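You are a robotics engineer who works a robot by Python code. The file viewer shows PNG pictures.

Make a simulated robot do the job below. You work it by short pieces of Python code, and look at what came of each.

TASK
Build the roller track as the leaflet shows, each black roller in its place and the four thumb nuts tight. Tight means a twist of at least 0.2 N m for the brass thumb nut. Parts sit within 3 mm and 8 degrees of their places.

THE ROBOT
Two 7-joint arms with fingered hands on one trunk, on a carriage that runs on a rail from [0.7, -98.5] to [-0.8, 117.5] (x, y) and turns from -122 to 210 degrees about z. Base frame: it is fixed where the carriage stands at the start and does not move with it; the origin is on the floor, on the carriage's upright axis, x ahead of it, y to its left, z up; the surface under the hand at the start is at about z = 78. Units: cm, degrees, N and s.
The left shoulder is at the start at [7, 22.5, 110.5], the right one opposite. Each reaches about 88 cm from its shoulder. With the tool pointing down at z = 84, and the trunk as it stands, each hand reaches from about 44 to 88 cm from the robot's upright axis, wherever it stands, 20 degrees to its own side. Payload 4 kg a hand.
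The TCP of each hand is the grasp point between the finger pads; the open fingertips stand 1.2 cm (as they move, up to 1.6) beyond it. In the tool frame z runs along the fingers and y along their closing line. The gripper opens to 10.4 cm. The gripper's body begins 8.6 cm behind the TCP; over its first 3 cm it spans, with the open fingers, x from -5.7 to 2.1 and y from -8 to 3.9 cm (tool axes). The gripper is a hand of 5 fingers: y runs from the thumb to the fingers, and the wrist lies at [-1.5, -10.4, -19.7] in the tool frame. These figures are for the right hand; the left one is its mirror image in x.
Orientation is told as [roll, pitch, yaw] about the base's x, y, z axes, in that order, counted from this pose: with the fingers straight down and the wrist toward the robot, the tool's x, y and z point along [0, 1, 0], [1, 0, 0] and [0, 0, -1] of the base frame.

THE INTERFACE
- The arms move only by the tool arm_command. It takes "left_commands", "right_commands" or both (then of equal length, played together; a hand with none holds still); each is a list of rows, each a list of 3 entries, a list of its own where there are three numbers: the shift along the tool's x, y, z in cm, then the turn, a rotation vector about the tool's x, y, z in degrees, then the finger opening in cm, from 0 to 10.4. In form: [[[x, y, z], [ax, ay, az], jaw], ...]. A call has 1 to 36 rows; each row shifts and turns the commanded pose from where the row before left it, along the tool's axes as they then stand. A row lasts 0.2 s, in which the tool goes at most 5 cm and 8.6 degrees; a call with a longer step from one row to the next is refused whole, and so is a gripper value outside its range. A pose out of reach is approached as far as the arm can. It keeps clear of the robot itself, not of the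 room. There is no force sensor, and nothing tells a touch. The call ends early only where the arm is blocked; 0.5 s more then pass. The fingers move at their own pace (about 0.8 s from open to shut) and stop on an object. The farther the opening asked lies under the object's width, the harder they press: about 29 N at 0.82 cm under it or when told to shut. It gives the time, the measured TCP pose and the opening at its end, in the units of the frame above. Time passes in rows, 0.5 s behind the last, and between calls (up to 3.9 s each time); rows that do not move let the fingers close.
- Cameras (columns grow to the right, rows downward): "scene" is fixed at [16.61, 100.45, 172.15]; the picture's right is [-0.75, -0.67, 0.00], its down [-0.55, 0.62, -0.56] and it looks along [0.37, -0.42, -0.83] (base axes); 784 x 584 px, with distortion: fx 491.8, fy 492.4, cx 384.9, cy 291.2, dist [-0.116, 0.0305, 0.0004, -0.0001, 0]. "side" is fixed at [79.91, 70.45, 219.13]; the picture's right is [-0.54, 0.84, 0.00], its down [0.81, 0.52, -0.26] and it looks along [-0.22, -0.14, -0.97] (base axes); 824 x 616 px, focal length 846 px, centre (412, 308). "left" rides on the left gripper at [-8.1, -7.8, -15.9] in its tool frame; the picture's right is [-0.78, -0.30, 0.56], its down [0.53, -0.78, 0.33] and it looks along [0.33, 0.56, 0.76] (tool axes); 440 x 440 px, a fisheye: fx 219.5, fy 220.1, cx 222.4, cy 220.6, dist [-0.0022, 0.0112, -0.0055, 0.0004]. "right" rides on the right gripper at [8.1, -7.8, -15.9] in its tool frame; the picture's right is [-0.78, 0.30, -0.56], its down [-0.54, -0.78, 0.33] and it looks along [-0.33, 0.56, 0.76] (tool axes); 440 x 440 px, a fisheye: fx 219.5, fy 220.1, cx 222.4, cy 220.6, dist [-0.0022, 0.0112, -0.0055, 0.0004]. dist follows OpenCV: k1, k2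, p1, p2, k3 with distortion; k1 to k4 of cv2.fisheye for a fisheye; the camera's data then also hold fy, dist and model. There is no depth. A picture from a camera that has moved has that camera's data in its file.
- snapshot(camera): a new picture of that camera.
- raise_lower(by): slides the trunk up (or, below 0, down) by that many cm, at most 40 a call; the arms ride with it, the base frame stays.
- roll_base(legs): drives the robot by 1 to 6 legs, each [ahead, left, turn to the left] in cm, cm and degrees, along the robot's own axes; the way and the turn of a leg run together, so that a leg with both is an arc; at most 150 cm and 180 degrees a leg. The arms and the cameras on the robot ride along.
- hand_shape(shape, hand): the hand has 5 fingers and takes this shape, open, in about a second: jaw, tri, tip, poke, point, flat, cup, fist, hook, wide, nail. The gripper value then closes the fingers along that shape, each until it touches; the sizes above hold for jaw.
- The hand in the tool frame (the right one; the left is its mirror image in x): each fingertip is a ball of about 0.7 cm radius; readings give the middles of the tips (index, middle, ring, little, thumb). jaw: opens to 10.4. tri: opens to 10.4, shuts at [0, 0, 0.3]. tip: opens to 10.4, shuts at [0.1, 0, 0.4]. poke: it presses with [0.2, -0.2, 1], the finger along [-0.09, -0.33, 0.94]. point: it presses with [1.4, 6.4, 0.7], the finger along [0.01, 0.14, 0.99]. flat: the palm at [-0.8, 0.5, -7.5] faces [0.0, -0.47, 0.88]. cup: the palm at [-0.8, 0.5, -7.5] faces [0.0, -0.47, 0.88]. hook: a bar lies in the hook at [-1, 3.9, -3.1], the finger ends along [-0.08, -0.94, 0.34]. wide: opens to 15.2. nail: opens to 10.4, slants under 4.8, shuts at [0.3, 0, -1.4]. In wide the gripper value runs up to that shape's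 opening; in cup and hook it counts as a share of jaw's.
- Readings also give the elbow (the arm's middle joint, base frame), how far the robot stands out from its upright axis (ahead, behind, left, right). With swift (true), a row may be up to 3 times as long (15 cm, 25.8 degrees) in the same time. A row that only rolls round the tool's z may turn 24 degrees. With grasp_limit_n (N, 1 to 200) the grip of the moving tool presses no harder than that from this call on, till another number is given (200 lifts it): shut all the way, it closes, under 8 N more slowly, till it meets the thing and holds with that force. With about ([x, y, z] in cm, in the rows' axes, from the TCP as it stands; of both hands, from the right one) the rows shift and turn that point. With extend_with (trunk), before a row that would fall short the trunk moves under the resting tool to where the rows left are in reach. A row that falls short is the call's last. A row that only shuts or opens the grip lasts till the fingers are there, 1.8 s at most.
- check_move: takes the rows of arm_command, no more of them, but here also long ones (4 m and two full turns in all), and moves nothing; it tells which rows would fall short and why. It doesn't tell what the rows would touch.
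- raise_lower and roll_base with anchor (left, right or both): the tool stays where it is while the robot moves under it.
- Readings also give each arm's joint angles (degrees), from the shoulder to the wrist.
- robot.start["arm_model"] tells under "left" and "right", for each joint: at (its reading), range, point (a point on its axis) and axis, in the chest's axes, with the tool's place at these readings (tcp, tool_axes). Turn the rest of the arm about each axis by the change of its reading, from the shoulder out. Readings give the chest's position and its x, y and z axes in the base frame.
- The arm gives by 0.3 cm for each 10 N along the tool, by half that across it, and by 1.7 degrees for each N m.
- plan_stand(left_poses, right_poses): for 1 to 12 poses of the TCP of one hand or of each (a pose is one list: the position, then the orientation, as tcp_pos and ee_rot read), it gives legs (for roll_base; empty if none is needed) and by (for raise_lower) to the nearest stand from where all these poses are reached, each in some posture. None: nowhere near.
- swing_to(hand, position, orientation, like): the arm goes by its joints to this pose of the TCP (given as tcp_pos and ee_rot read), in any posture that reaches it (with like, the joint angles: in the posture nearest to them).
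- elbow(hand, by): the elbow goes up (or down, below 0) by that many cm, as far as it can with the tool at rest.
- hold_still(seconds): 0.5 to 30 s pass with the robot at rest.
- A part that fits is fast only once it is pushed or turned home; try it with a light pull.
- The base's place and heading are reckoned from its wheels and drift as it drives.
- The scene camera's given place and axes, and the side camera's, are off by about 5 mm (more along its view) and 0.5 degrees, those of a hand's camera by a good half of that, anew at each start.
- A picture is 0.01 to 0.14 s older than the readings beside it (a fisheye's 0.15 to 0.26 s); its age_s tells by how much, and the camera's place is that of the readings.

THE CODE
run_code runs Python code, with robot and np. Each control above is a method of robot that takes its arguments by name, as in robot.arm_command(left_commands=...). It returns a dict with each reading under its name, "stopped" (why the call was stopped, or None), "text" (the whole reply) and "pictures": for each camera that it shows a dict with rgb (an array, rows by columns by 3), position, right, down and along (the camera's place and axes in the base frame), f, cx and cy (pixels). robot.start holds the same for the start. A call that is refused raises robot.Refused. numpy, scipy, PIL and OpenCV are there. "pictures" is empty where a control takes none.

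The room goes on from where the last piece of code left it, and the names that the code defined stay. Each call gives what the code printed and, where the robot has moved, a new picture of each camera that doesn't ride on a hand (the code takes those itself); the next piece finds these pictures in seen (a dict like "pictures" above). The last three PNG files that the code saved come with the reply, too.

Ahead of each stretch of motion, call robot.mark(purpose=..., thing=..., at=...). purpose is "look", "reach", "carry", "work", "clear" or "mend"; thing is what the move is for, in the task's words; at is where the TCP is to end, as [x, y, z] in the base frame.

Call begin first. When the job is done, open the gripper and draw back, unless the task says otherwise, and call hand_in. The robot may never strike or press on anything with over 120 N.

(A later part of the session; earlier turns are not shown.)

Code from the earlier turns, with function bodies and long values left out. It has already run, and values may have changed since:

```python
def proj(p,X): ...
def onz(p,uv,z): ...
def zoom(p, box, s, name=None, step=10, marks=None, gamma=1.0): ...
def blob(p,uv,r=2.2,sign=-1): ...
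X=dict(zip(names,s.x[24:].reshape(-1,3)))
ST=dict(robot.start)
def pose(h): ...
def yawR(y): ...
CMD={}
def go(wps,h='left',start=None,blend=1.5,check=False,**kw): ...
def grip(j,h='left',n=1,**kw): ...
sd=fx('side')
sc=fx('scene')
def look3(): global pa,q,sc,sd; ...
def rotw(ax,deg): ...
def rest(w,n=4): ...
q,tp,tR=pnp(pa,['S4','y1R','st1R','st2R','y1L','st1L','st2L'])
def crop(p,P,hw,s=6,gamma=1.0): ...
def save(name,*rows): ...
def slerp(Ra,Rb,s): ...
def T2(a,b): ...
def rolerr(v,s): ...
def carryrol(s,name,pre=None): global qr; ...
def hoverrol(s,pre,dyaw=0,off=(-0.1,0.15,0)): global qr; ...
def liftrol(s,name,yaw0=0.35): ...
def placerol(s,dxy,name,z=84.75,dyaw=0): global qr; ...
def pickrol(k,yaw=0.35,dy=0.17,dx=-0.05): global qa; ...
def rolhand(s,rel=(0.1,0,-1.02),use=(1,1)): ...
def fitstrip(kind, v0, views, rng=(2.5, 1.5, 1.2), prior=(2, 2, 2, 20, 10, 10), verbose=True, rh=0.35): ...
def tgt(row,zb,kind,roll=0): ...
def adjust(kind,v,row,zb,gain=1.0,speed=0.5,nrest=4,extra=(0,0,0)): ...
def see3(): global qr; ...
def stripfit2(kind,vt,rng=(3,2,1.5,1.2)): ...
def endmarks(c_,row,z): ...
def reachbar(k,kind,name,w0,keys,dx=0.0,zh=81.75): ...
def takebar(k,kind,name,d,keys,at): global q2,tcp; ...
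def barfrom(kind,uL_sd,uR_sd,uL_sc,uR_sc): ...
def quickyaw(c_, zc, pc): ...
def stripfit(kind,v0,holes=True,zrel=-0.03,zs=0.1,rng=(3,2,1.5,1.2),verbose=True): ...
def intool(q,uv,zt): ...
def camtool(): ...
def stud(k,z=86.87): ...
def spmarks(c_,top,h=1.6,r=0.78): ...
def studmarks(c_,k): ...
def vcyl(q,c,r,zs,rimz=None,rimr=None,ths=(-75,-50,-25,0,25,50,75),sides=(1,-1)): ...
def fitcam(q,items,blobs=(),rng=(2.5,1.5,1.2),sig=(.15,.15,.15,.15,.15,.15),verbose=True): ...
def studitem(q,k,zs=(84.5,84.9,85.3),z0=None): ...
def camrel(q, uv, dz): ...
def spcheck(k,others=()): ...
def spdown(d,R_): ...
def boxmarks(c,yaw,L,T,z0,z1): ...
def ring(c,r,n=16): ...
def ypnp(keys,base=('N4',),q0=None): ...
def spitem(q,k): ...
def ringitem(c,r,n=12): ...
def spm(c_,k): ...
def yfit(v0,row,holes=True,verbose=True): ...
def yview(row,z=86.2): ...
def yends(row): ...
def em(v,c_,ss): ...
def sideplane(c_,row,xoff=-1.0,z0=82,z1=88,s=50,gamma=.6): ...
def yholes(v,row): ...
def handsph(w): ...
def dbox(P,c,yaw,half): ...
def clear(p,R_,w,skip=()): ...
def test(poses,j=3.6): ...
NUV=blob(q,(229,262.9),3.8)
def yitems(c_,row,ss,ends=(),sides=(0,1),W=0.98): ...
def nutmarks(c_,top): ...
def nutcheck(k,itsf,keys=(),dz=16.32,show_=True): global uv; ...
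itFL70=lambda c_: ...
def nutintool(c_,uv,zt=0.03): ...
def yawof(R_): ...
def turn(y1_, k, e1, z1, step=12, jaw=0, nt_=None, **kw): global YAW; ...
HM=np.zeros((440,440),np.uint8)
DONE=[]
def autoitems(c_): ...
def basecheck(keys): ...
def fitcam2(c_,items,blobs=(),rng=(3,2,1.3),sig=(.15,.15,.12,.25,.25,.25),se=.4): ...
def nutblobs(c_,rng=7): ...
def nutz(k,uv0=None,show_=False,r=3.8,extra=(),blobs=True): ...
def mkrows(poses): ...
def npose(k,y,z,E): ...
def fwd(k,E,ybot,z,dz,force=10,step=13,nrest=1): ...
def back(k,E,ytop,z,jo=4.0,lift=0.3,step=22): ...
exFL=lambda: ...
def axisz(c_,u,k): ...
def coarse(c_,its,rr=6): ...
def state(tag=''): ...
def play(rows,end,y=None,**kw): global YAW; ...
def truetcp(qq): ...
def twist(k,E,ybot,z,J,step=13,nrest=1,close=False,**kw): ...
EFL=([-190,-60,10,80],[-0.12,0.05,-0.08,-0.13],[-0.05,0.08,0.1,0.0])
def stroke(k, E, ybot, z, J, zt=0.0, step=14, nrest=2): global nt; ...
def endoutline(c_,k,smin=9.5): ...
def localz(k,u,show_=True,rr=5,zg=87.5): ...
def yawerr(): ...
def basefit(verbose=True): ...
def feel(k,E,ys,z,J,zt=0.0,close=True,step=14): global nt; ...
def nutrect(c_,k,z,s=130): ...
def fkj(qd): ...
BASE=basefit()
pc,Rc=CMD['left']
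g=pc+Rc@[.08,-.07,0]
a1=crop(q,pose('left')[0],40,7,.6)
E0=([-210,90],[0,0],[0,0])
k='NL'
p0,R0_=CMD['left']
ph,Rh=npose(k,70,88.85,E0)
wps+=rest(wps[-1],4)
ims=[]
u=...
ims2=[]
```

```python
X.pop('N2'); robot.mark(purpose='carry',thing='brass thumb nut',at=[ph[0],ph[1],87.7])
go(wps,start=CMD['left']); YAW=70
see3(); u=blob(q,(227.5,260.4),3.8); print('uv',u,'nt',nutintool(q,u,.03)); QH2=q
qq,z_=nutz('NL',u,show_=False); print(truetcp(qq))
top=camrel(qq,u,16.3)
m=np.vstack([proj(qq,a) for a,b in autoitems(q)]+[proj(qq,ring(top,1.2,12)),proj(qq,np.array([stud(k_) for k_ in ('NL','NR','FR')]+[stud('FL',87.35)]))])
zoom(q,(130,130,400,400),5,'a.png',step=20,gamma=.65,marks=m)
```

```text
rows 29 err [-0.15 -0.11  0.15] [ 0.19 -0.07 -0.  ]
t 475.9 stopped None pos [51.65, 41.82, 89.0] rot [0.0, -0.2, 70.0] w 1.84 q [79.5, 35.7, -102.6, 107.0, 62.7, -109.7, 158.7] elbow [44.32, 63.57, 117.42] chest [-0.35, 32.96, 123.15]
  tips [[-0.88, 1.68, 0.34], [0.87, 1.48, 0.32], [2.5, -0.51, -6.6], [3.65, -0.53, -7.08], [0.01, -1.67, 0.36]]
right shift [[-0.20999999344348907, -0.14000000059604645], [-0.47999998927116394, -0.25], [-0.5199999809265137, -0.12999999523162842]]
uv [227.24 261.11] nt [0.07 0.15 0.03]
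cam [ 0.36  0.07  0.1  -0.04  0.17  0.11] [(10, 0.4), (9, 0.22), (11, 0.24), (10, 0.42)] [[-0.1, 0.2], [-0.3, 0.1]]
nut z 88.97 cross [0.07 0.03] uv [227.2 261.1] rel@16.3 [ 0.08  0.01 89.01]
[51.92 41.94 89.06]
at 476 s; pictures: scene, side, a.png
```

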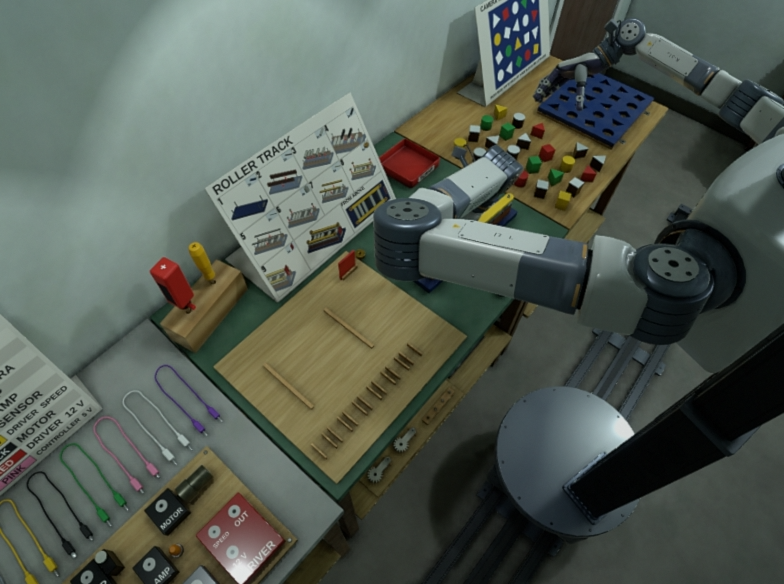

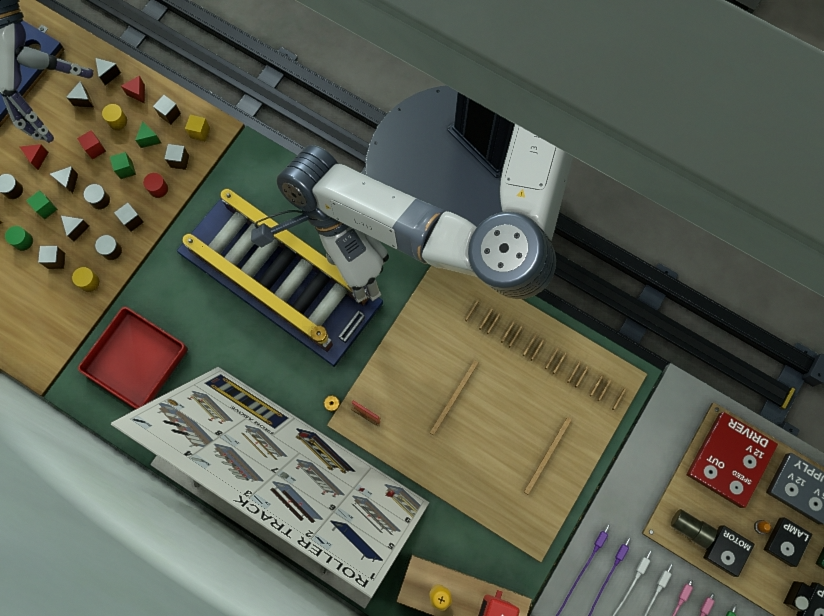

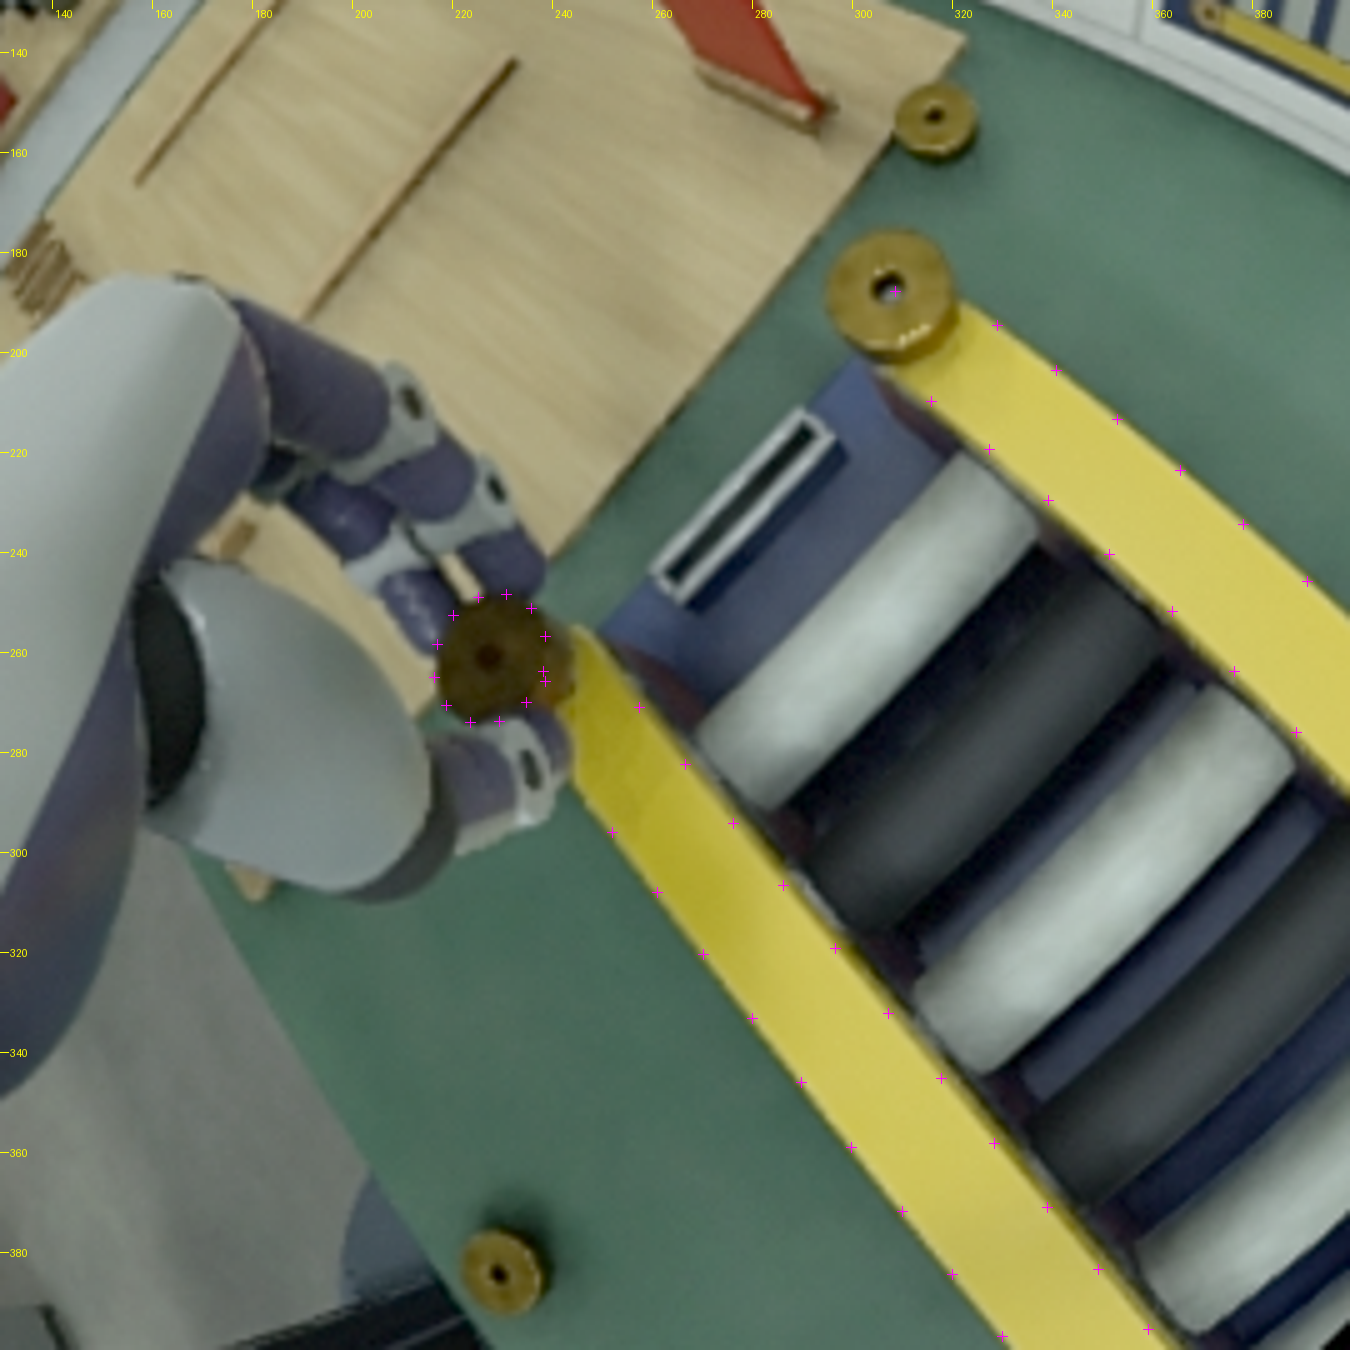

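```python
QSL1=qq; uF=blob(q,proj(qq,stud('FL',87.35)),3.6); print('FL',uF,proj(qq,stud('FL',87.35)),axisz(qq,uF,'FL'))
pc,Rc=CMD['left']; g=pc+[-.07,-.01,0]; g[2]=88.2
go([(g,Rc,0,.5)],start=CMD['left'],blend=1)
look3(); u=blob(q,(227.3,261.1),3.8); qq,z_=nutz('NL',u); print(truetcp(qq)); QSL2=qq
uF=blob(q,proj(qq,stud('FL',87.35)),3.6); print('FL',uF,proj(qq,stud('FL',87.35)),axisz(qq,uF,'FL'))
top=camrel(qq,u,16.3)
m=np.vstack([proj(qq,a) for a,b in autoitems(q)]+[proj(qq,ring(top,1.2,12)),proj(qq,np.array([stud(k_) for k_ in ('NL','NR','FR')]+[stud('FL',87.35)]))])
zoom(q,(200,160,340,300),9,'a.png',step=20,gamma=.65,marks=m)
```

```text
FL [306.73 186.35] [308.53 187.87] (np.float64(87.74), array([-0.08,  0.04]))
rows 3 err [-0.14 -0.11  0.21] [ 0.19 -0.07 -0.  ]
t 476.9 stopped None pos [51.59, 41.81, 88.41] rot [0.0, -0.2, 70.0] w 1.83 q [78.7, 35.4, -102.9, 106.6, 62.1, -109.3, 158.8] elbow [44.35, 63.01, 117.14] chest [-0.37, 32.96, 123.15]
  tips [[-0.88, 1.68, 0.34], [0.9, 1.46, 0.4], [2.5, -0.51, -6.6], [3.65, -0.53, -7.08], [0.01, -1.67, 0.36]]
cam [ 0.16  0.04  0.14 -0.01  0.28  0.19] [(10, 0.44), (9, 0.22), (9, 0.32), (10, 0.37)] [[-0.2, 0.2], [-0.2, 0.1]]
nut z 88.32 cross [-0.05 -0.02] uv [227.5 261.3] rel@16.3 [-0.01 -0.09 88.43]
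[51.77 41.85 88.49]
FL [304.96 182.22] [307.   183.66] (np.float64(87.72), array([-0.09,  0.05]))
at 477 s; pictures: scene, side, a.png
```

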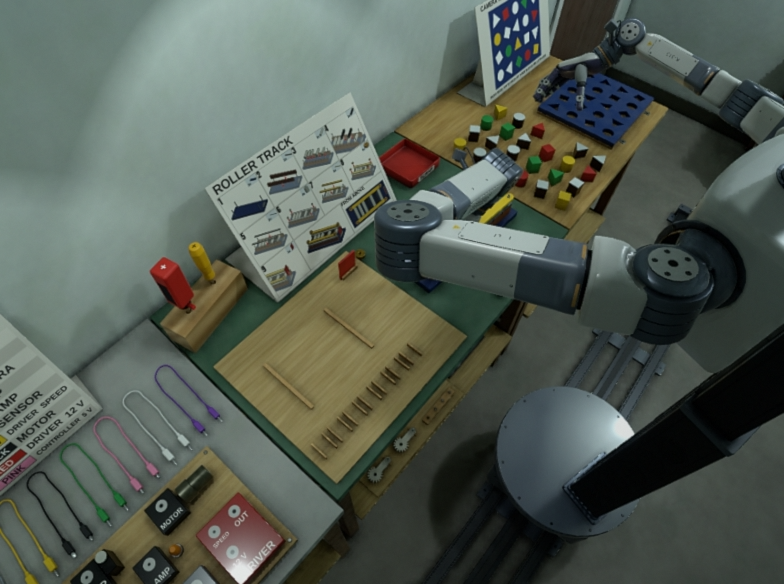

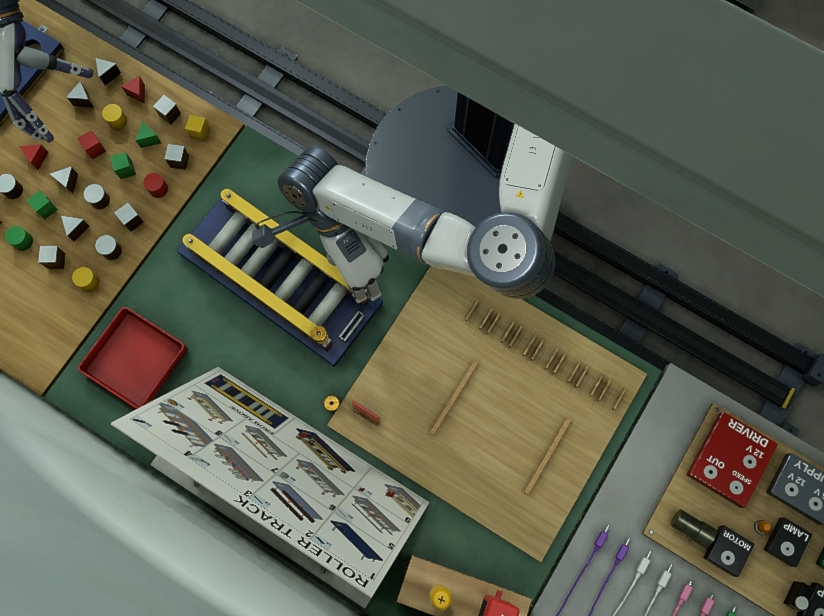

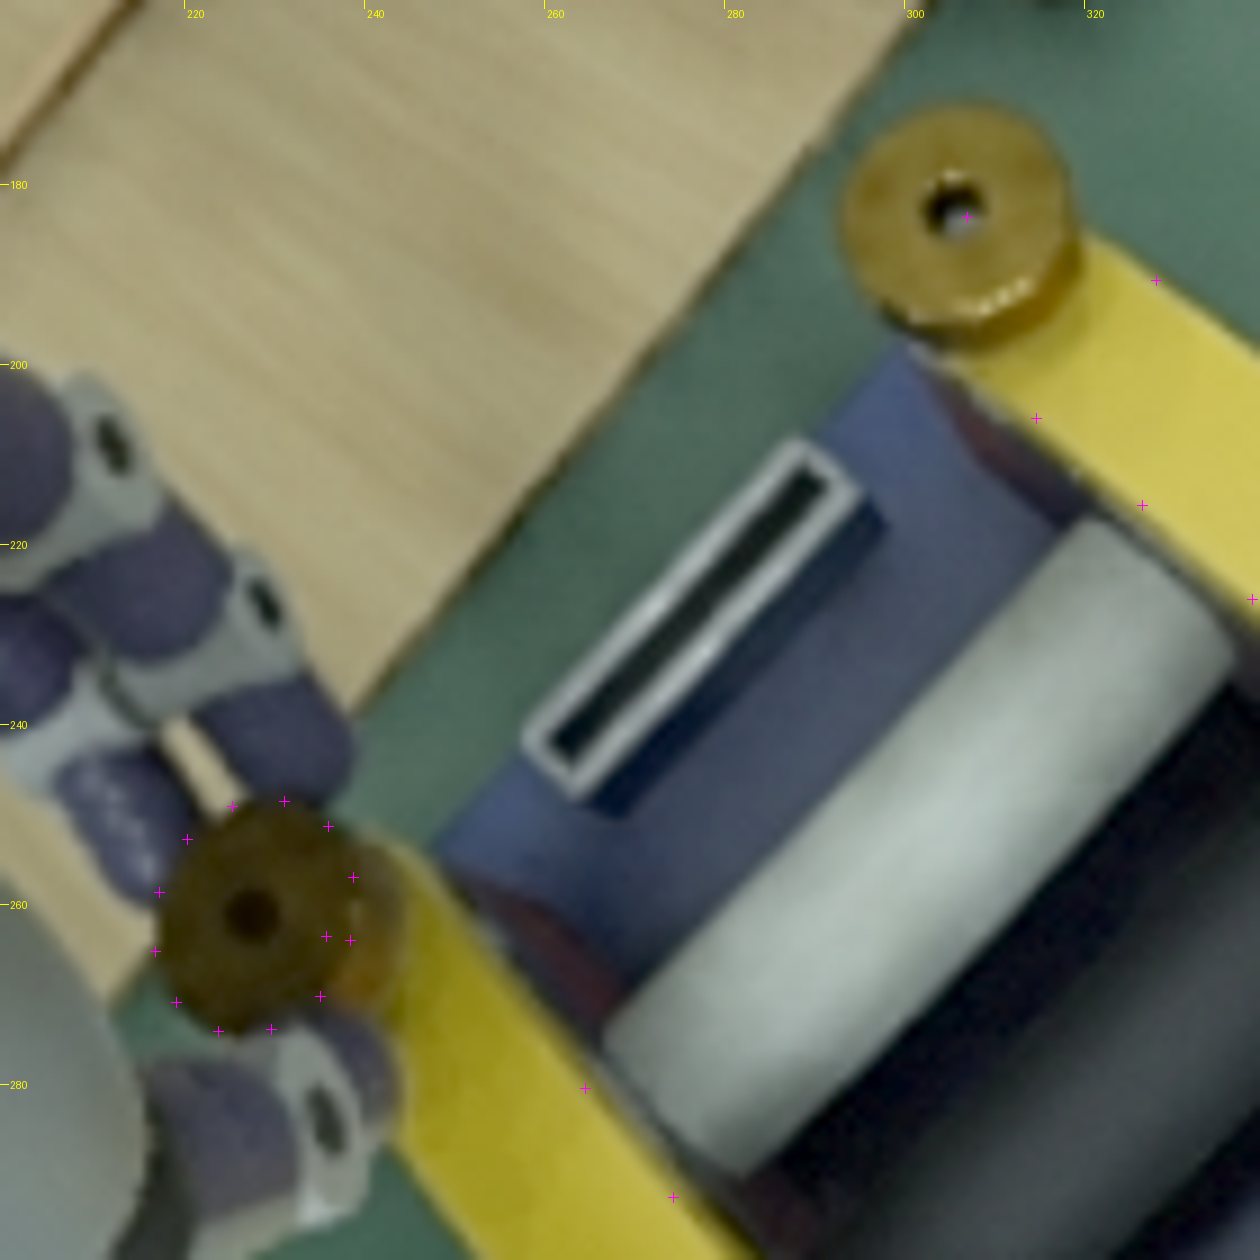

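```python
s=stud('NL',88.4); u0=proj(sd,s); x0=int(u0[0])-20; y0=int(u0[1])-20
a=np.array(zoom(sd,(x0,y0,x0+40,y0+40),20,gamma=.7,marks=np.vstack([[u0],proj(sd,ring(s,1.2,12))])))
sF=stud('FL',87.35)
b=np.array(zoom(q,(286,164,326,204),20,gamma=.8,marks=np.vstack([proj(qq,ring(sF,1.2,12)),proj(qq,ring(sF,.27,8)),proj(qq,ring(stud('FL'),.2,4))])))
save('a.png',[a,b])
print(qq['position'], QSL1['position'])
```

```text
[ 56.72  31.82 104.7 ] [ 56.82  31.91 105.28]
at 477 s; pictures: a.png
```

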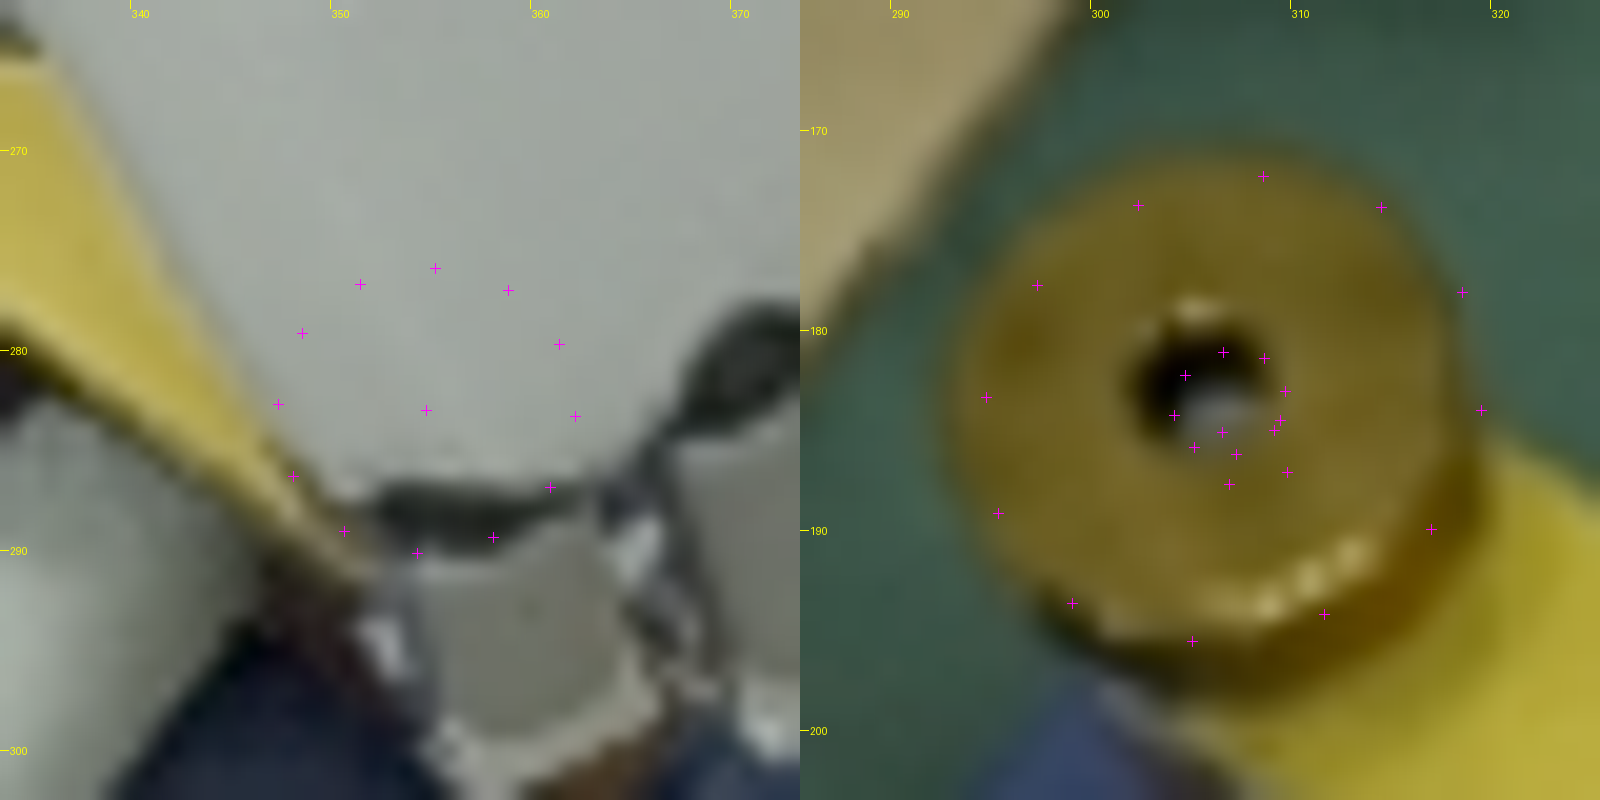

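```python
def nutcentre(c_,P):
    # centre of a screwed-on nut's top from its outline on the far side
    ang=np.radians(np.arange(0,360,15)); d=(c_['position']-P)[:2]; d/=np.linalg.norm(d)
    nn=np.c_[np.cos(ang),np.sin(ang),0*ang]; m=nn[:,:2]@d<0.15; Pw=P+1.19*nn[m]; Tn=np.cross([0,0,1],nn[m])
    return Pw,Tn
for name,c_,uh in (('now',q,u),):
    its=autoitems(c_)
    for bl in (nutblobs(c_),[(sF,np.array([305.6,182.6]))],nutblobs(c_)+[(sF,np.array([305.6,182.6]))]*2):
        q2=fitcam2(c_,its,bl,sig=(.2,.2,.15,.25,.25,.6)); print('   rel',(camrel(q2,uh,16.3)-stud('NL',0)).round(2), truetcp(q2).round(2))
    Pw,Tn=nutcentre(c_,sF); q3=fitcam2(q2,its+[(Pw,Tn)],[],sig=(.2,.2,.15,.25,.25,.6)); print('   rel',(camrel(q3,uh,16.3)-stud('NL',0)).round(2), truetcp(q3).round(2))
Pe,Te=endoutline(q3,'NL')
zoom(q,(200,160,340,300),9,'a.png',step=20,gamma=.65,marks=np.vstack([proj(q3,Pe),proj(q3,Pw),proj(q3,np.array([[BASE[0],BASE[1],80]])+np.array([[x_,17.05,0] for x_ in np.arange(-7,7.1,1)])@rotw([0,0,1],BASE[2]).T)]))
```

```text
cam [0.16 0.04 0.15 0.   0.29 0.19] [(10, 0.43), (9, 0.23), (9, 0.33), (10, 0.37)] [[-0.1, 0.2], [-0.2, 0.1]]
   rel [-0.01 -0.09 88.43] [51.78 41.85 88.5 ]
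cam [ 0.14 -0.13  0.1  -0.04 -0.02  0.1 ] [(10, 0.49), (9, 0.21), (9, 0.21), (10, 0.35)] [[-0.0, 0.1]]
   rel [-0.02 -0.28 88.42] [51.76 41.69 88.45]
cam [ 0.16 -0.1   0.11  0.05  0.12  0.05] [(10, 0.52), (9, 0.16), (9, 0.19), (10, 0.39)] [[-0.9, -0.2], [-1.3, -0.0], [0.0, 0.2], [0.0, 0.2]]
   rel [-0.01 -0.23 88.4 ] [51.78 41.72 88.46]
cam [-0.01 -0.08  0.01 -0.05  0.03  0.03] [(10, 0.49), (9, 0.23), (9, 0.2), (10, 0.35), (13, 0.05)] []
   rel [-0.01 -0.32 88.41] [51.77 41.63 88.46]
at 477 s; pictures: a.png
```

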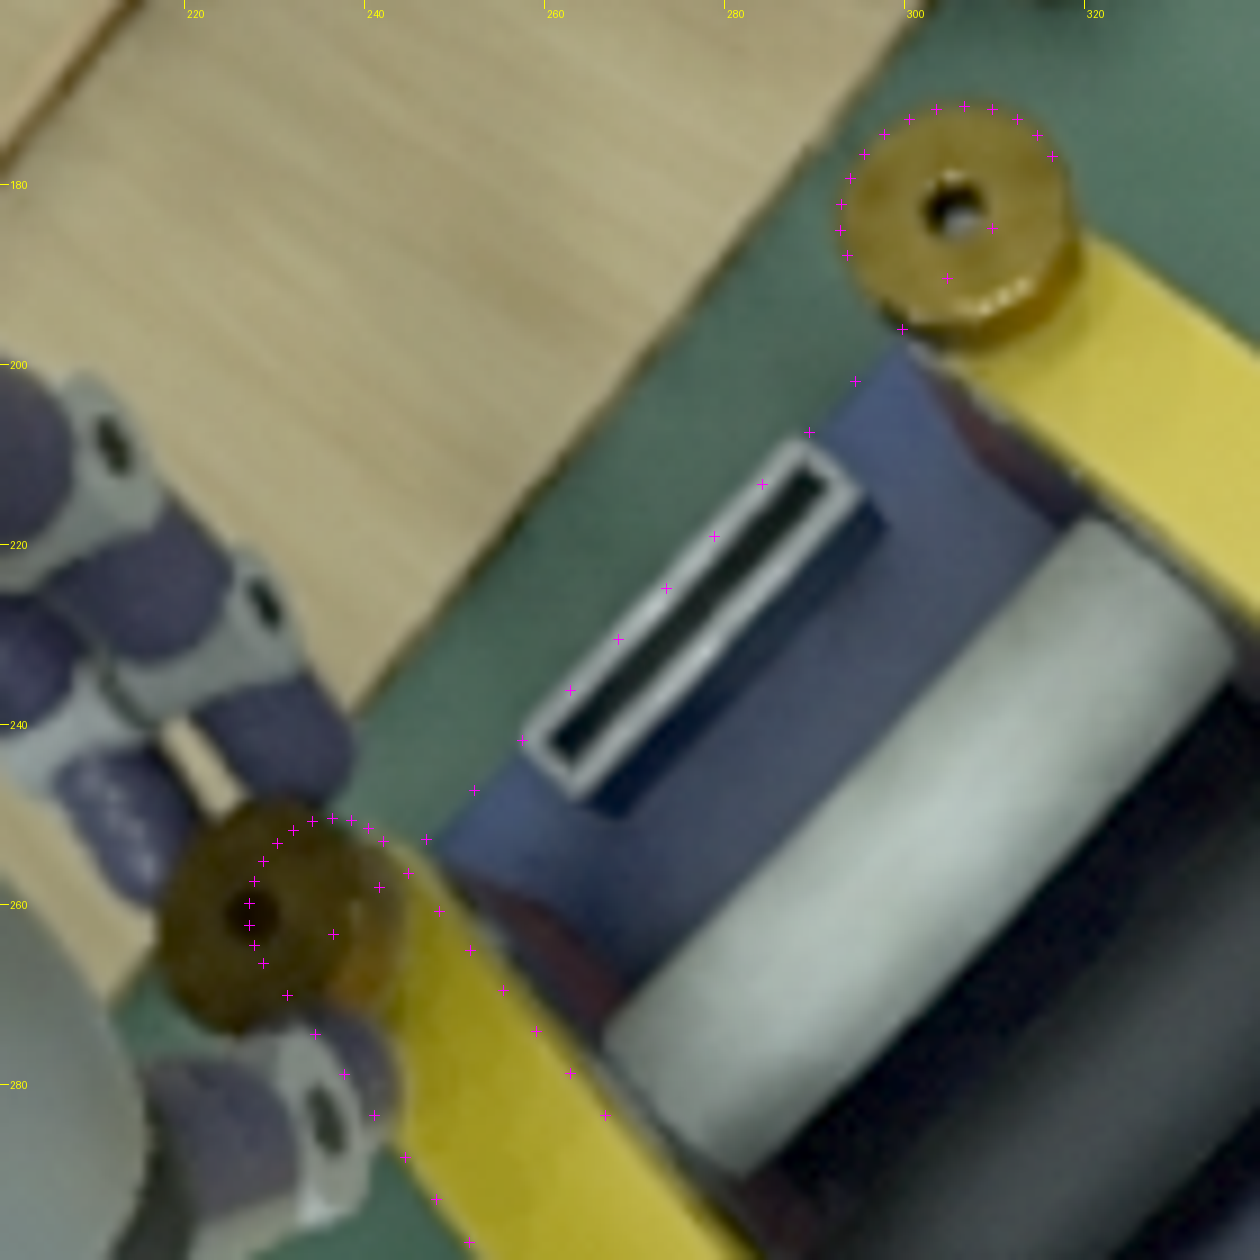

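```python
pc,Rc=CMD['left']; g=pc+[0.01,.17,0]; g1=g.copy(); g1[2]=88.1; g[2]=87.68
go([(g1,Rc,0,.25),(g,Rc,0,.2)],start=CMD['left'],blend=.6)
def nutfit(k,u0,dz=16.3,show_=True,box=(200,160,340,300)):
    its=autoitems(q); bl=nutblobs(q)
    for k_ in DONE:
        Pw,Tn=nutcentre(q,stud(k_,87.35)); uu=proj(q,Pw); ui=np.round(uu).astype(int); ok=(ui>=0).all(1)&(ui<440).all(1); ok[ok]&=HM[ui[ok,1],ui[ok,0]]==0
        if ok.sum()>4 and np.linalg.norm(stud(k_)-q['position'])<30: its.append((Pw[ok],Tn[ok]))
    q2=fitcam2(q,its,bl,sig=(.2,.2,.15,.25,.25,.6)); u=blob(q,u0,3.8)
    print('uv',u.round(2),'rel',(camrel(q2,u,dz)-stud(k,0)).round(2),'axis',axisz(q2,u,k),'tcp',truetcp(q2).round(2),'cmd',CMD['left'][0].round(2))
    if show_: zoom(q,box,9,'a.png',step=20,gamma=.65,marks=np.vstack([proj(q2,a) for a,b in its]+[proj(q2,ring(camrel(q2,u,dz),1.2,12))]))
    return q2,u
look3(); qq,u=nutfit('NL',(227.5,261.3)); state()
```

```text
rows 4 err [-0.2  -0.05  0.3 ] [ 0.28 -0.1   0.  ]
t 477.9 stopped None pos [51.54, 42.04, 87.98] rot [0.0, -0.3, 70.0] w 1.81 q [78.3, 35.6, -103.1, 106.5, 61.5, -108.9, 158.8] elbow [44.38, 63.16, 117.05] chest [-0.37, 32.95, 123.15]
  tips [[-0.88, 1.68, 0.34], [0.9, 1.46, 0.4], [2.5, -0.51, -6.6], [3.65, -0.53, -7.08], [0.01, -1.67, 0.36]]
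cam [ 0.23 -0.2   0.13  0.01  0.01 -0.09] [(10, 0.52), (9, 0.13), (9, 0.16), (10, 0.38), (13, 0.16)] [[-1.1, -0.4], [-1.7, -0.2]]
uv [227.5  261.31] rel [ 0.01 -0.1  88.02] axis (np.float64(87.88), array([-0.03, -0.01])) tcp [51.83 41.88 88.06] cmd [51.74 42.09 87.68]
 yaw 70 err tool [ 0.17 -0.12 -0.3 ] rot [ 0.28 -0.1   0.  ] w 1.81 tips [[-0.88, 1.68], [0.9, 1.46], [0.01, -1.67]]
at 478 s; pictures: scene, side, a.png
```

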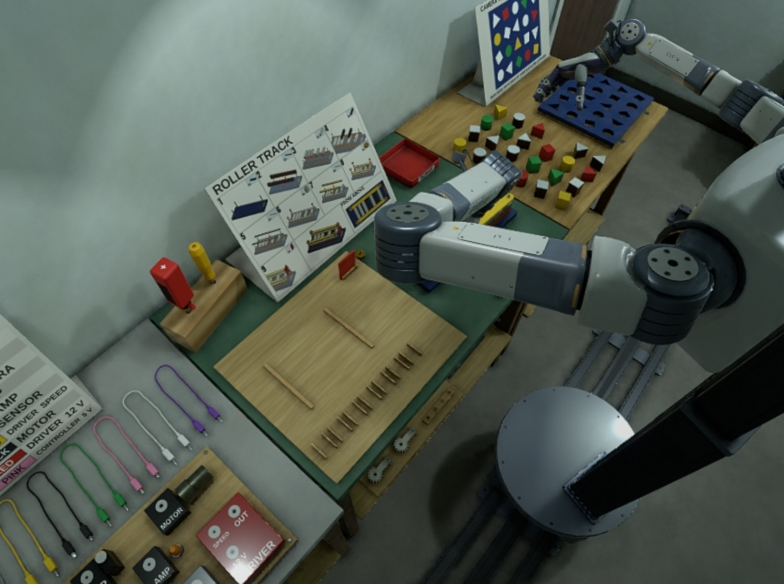

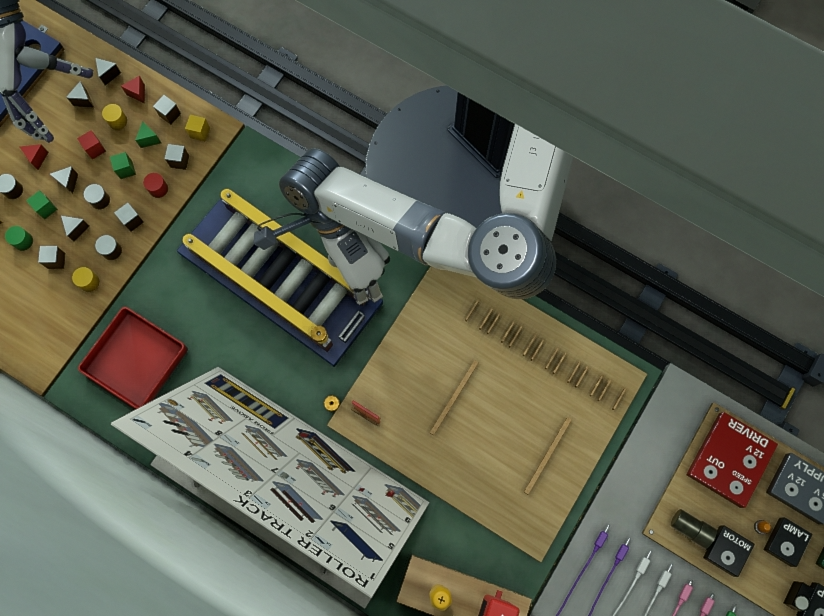

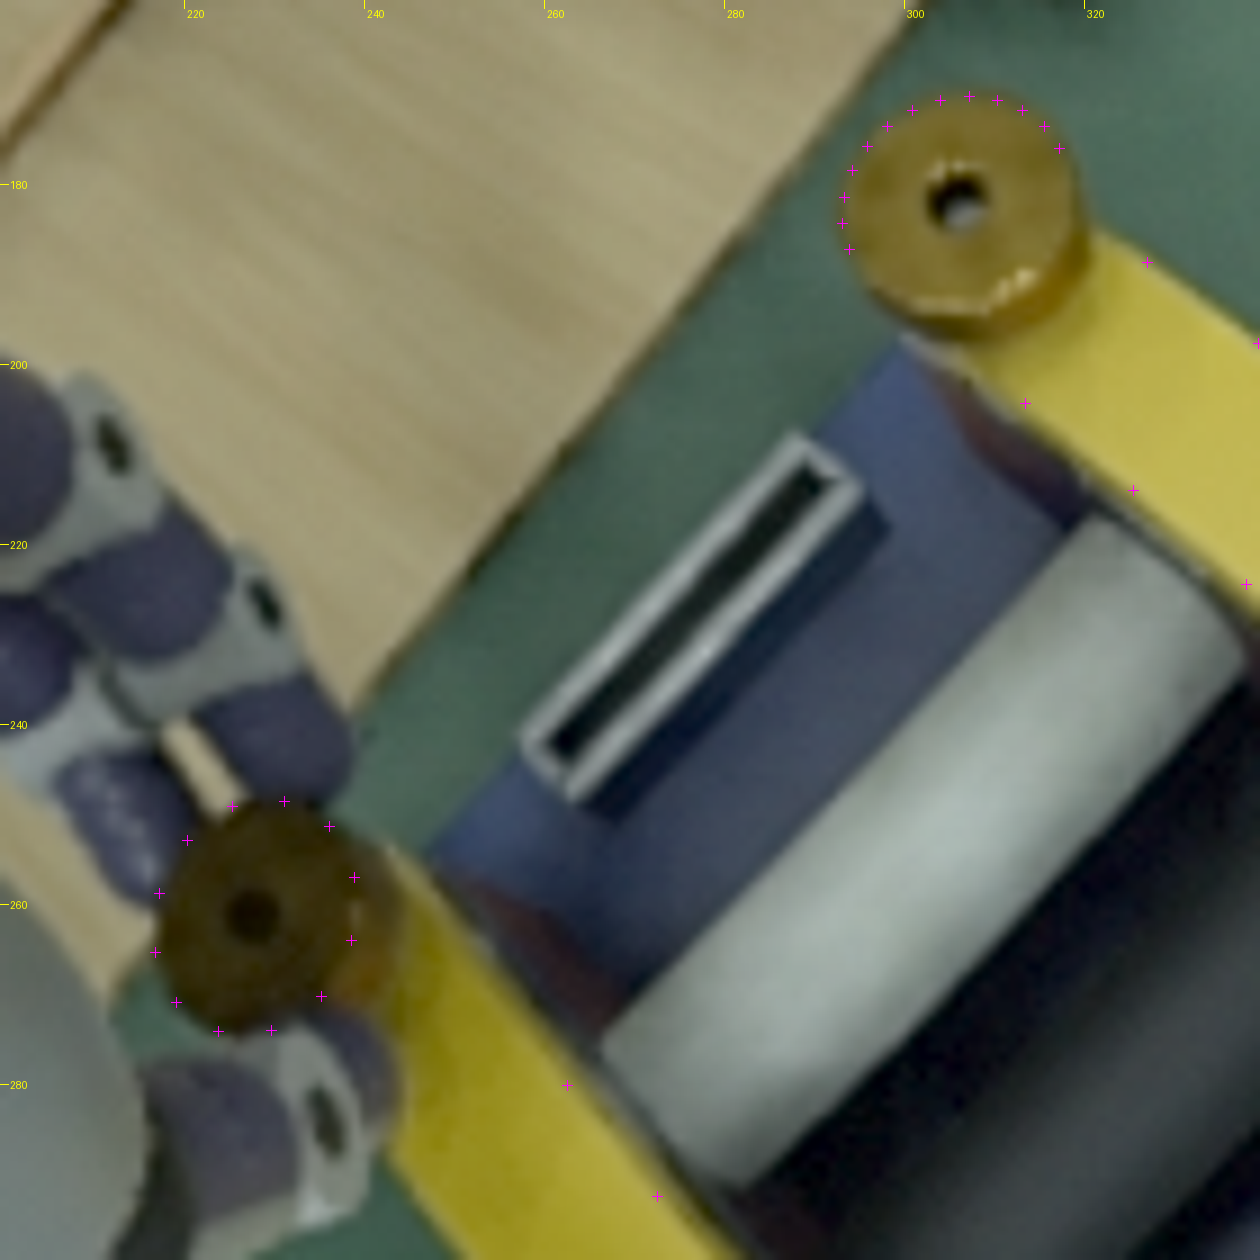

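```python
pc,Rc=CMD['left']; g=pc+[0,.02,-.27]
go([(g,Rc,0,.15)],start=CMD['left'],blend=.6)
look3(); qq,u=nutfit('NL',(227.5,261.3),box=(200,230,270,300)); state()
```

```text
rows 3 err [-0.15 -0.    0.42] [ 0.25 -0.2  -0.1 ]
t 478.8 stopped None pos [51.59, 42.11, 87.83] rot [-0.1, -0.3, 69.9] w 1.8 q [78.1, 35.6, -103.1, 106.2, 61.2, -108.7, 158.6] elbow [44.22, 63.37, 116.9] chest [-0.36, 33.06, 123.23]
  tips [[-0.94, 1.54, 0.42], [0.9, 1.47, 0.24], [2.5, -0.51, -6.6], [3.65, -0.53, -7.08], [0.01, -1.67, 0.36]]
cam [ 0.23 -0.18  0.02  0.    0.14 -0.04] [(10, 0.44), (8, 0.18), (9, 0.14), (9, 0.36), (12, 0.12)] [[-0.9, -0.5], [-1.7, -0.1]]
uv [226.36 261.83] rel [-0.07 -0.01 87.76] axis (np.float64(87.79), array([-0.06, -0.03])) tcp [51.86 41.89 87.82] cmd [51.74 42.11 87.41]
 yaw 70 err tool [ 0.14 -0.05 -0.42] rot [ 0.25 -0.2  -0.1 ] w 1.8 tips [[-0.94, 1.54], [0.9, 1.47], [0.01, -1.67]]
at 479 s; pictures: scene, side, a.png
```

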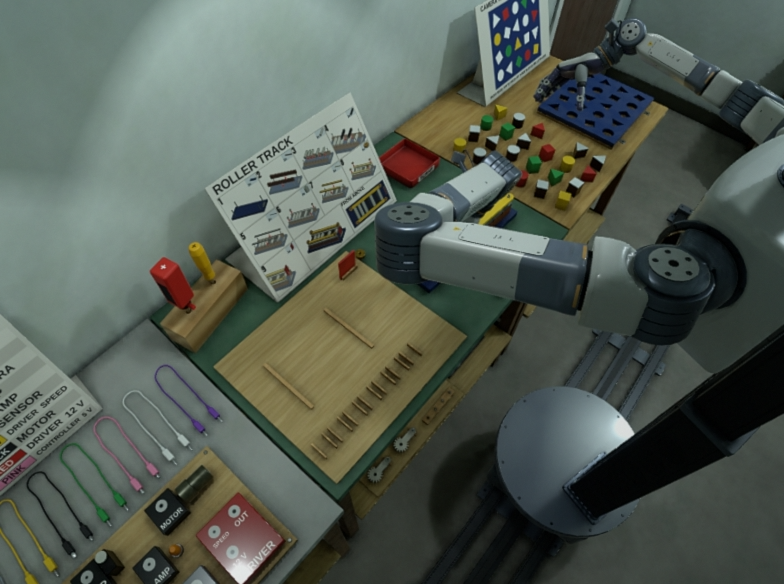

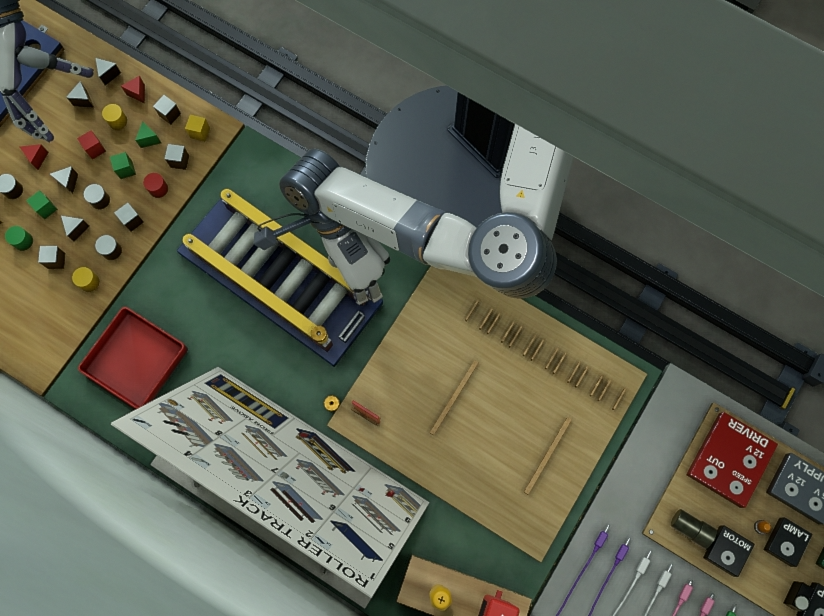

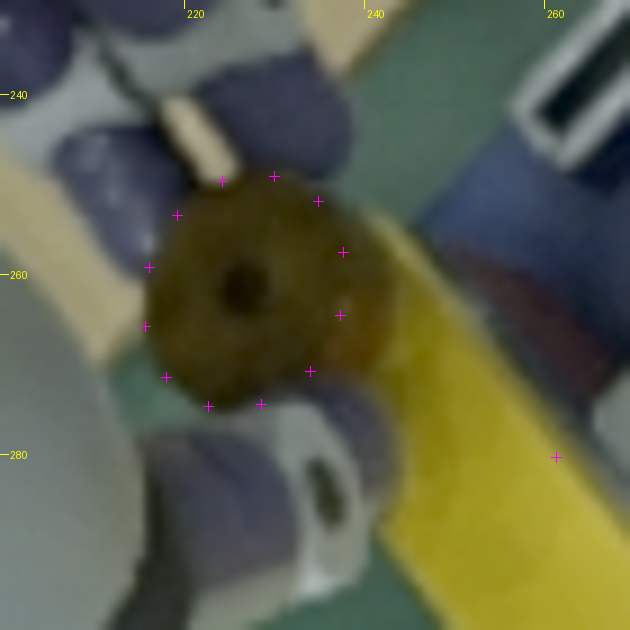

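```python
robot.mark(purpose='work',thing='brass thumb nut',at=list(stud('NL',87.4)))
nt=nutintool(q,u,0.0); print(nt)
e70=(CMD['left'][0]-npose('NL',70,87.41,EFL)[0])[:2]; print(e70)
ENL=(EFL[0],list(np.array(EFL[1])+e70[0]*np.array([.6,.6,.8,1])),list(np.array(EFL[2])+e70[1]*np.array([.6,.6,.8,1])))
print(ENL)
TURN=0
twist('NL',ENL,-50,87.47,1.5,step=12,nrest=2,grasp_limit_n=200); TURN+=120
look3(); qq,u=nutfit('NL',u,box=(200,230,270,300))
```

```text
[0.16 0.14 0.  ]
[-0.05  0.17]
([-190, -60, 10, 80], [np.float64(-0.14888821959492843), np.float64(0.02111178040507156), np.float64(-0.11851762612657127), np.float64(-0.17814703265821408)], [np.float64(0.05071829378097163), np.float64(0.18071829378097165), np.float64(0.23429105837462885), np.float64(0.16786382296828606)])
t 481.3 yaw -50 err tool [-0.07 -0.01 -0.28] rot [ 0.19 -0.23  0.1 ] w 1.73 tips [[-0.9, 1.59], [0.87, 1.48], [0.02, -1.61]]
cam [-0.02 -0.01 -0.08 -0.04 -0.1   0.75] [(3, 0.23), (13, 0.14), (11, 0.28)] [[-0.0, -0.0]]
uv [226.29 261.4 ] rel [ 0.01  0.03 87.77] axis (np.float64(87.79), array([0.  , 0.03])) tcp [51.61 42.15 87.83] cmd [51.6  42.32 87.47]
at 481 s; pictures: scene, side, a.png
```

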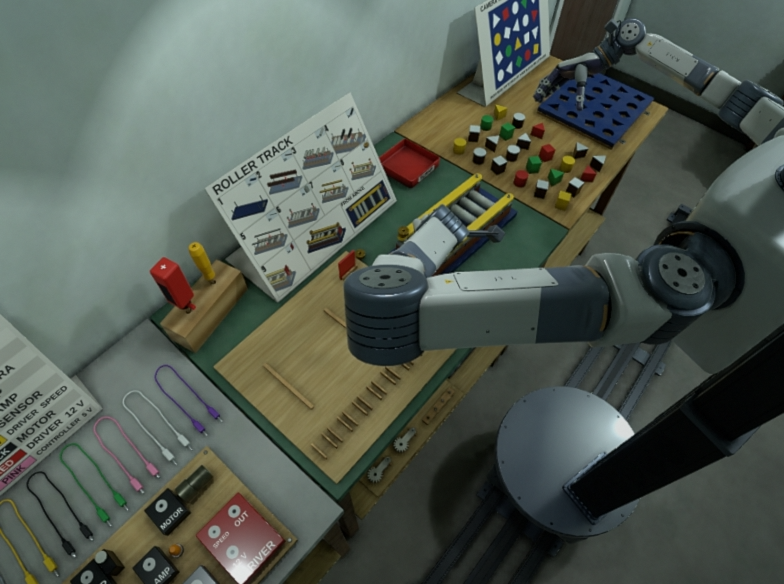

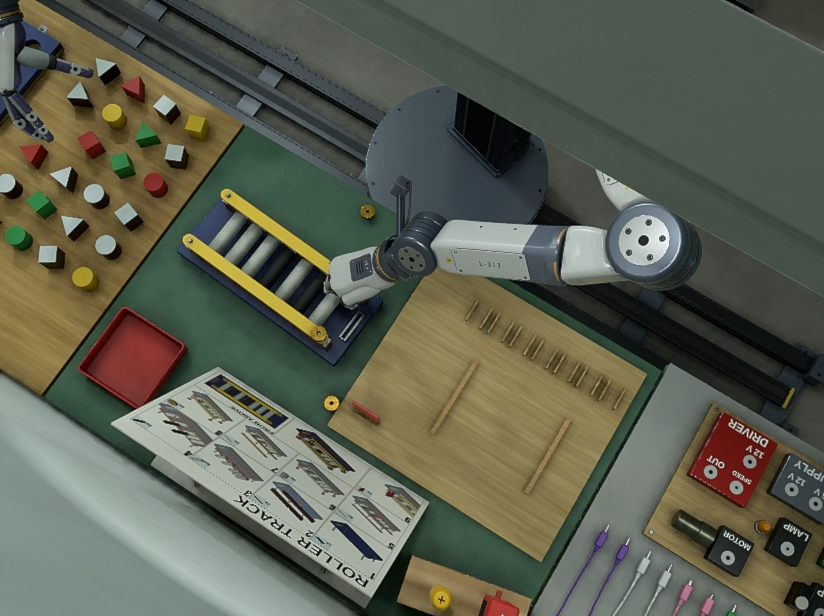

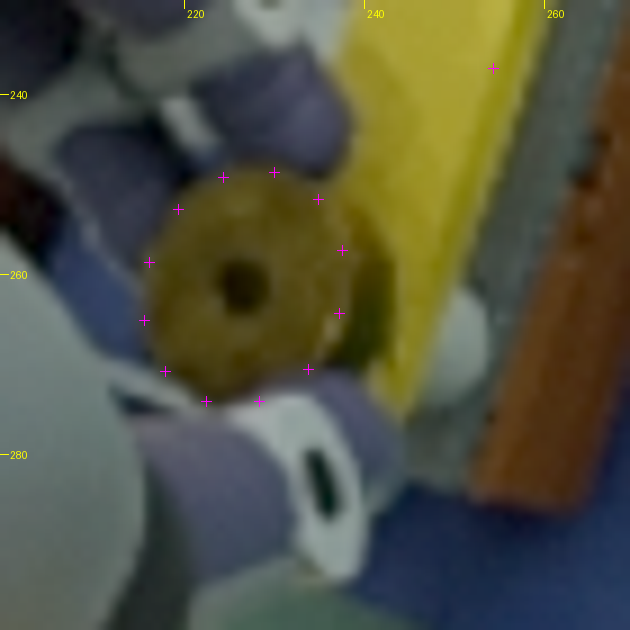

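```python
twist('NL',ENL,-205,87.45,1.5,step=14,nrest=2); TURN+=155
look3(); qq,u=nutfit('NL',u,box=(200,230,270,300)); print(ST['left_joint angles'])
```

```text
t 484.7 yaw -205 err tool [ 0.33  0.14 -0.35] rot [ 0.27  0.1  -0.2 ] w 1.63 tips [[-0.95, 1.63], [0.87, 1.48], [0.02, -1.61]]
cam [ 0.17  0.05  0.02 -0.06  0.34 -0.15] [(12, 0.23), (9, 0.31), (5, 0.14), (7, 0.25), (13, 0.25)] [[-0.1, -1.3]]
uv [226.32 261.68] rel [-0.09 -0.03 87.66] axis (np.float64(87.79), array([-0.,  0.])) tcp [52.01 42.19 87.77] cmd [51.86 42.25 87.45]
[86.7, 32.1, -112.3, 79.2, 113.2, -96.6, -146.3]
at 485 s; pictures: scene, side, a.png
```

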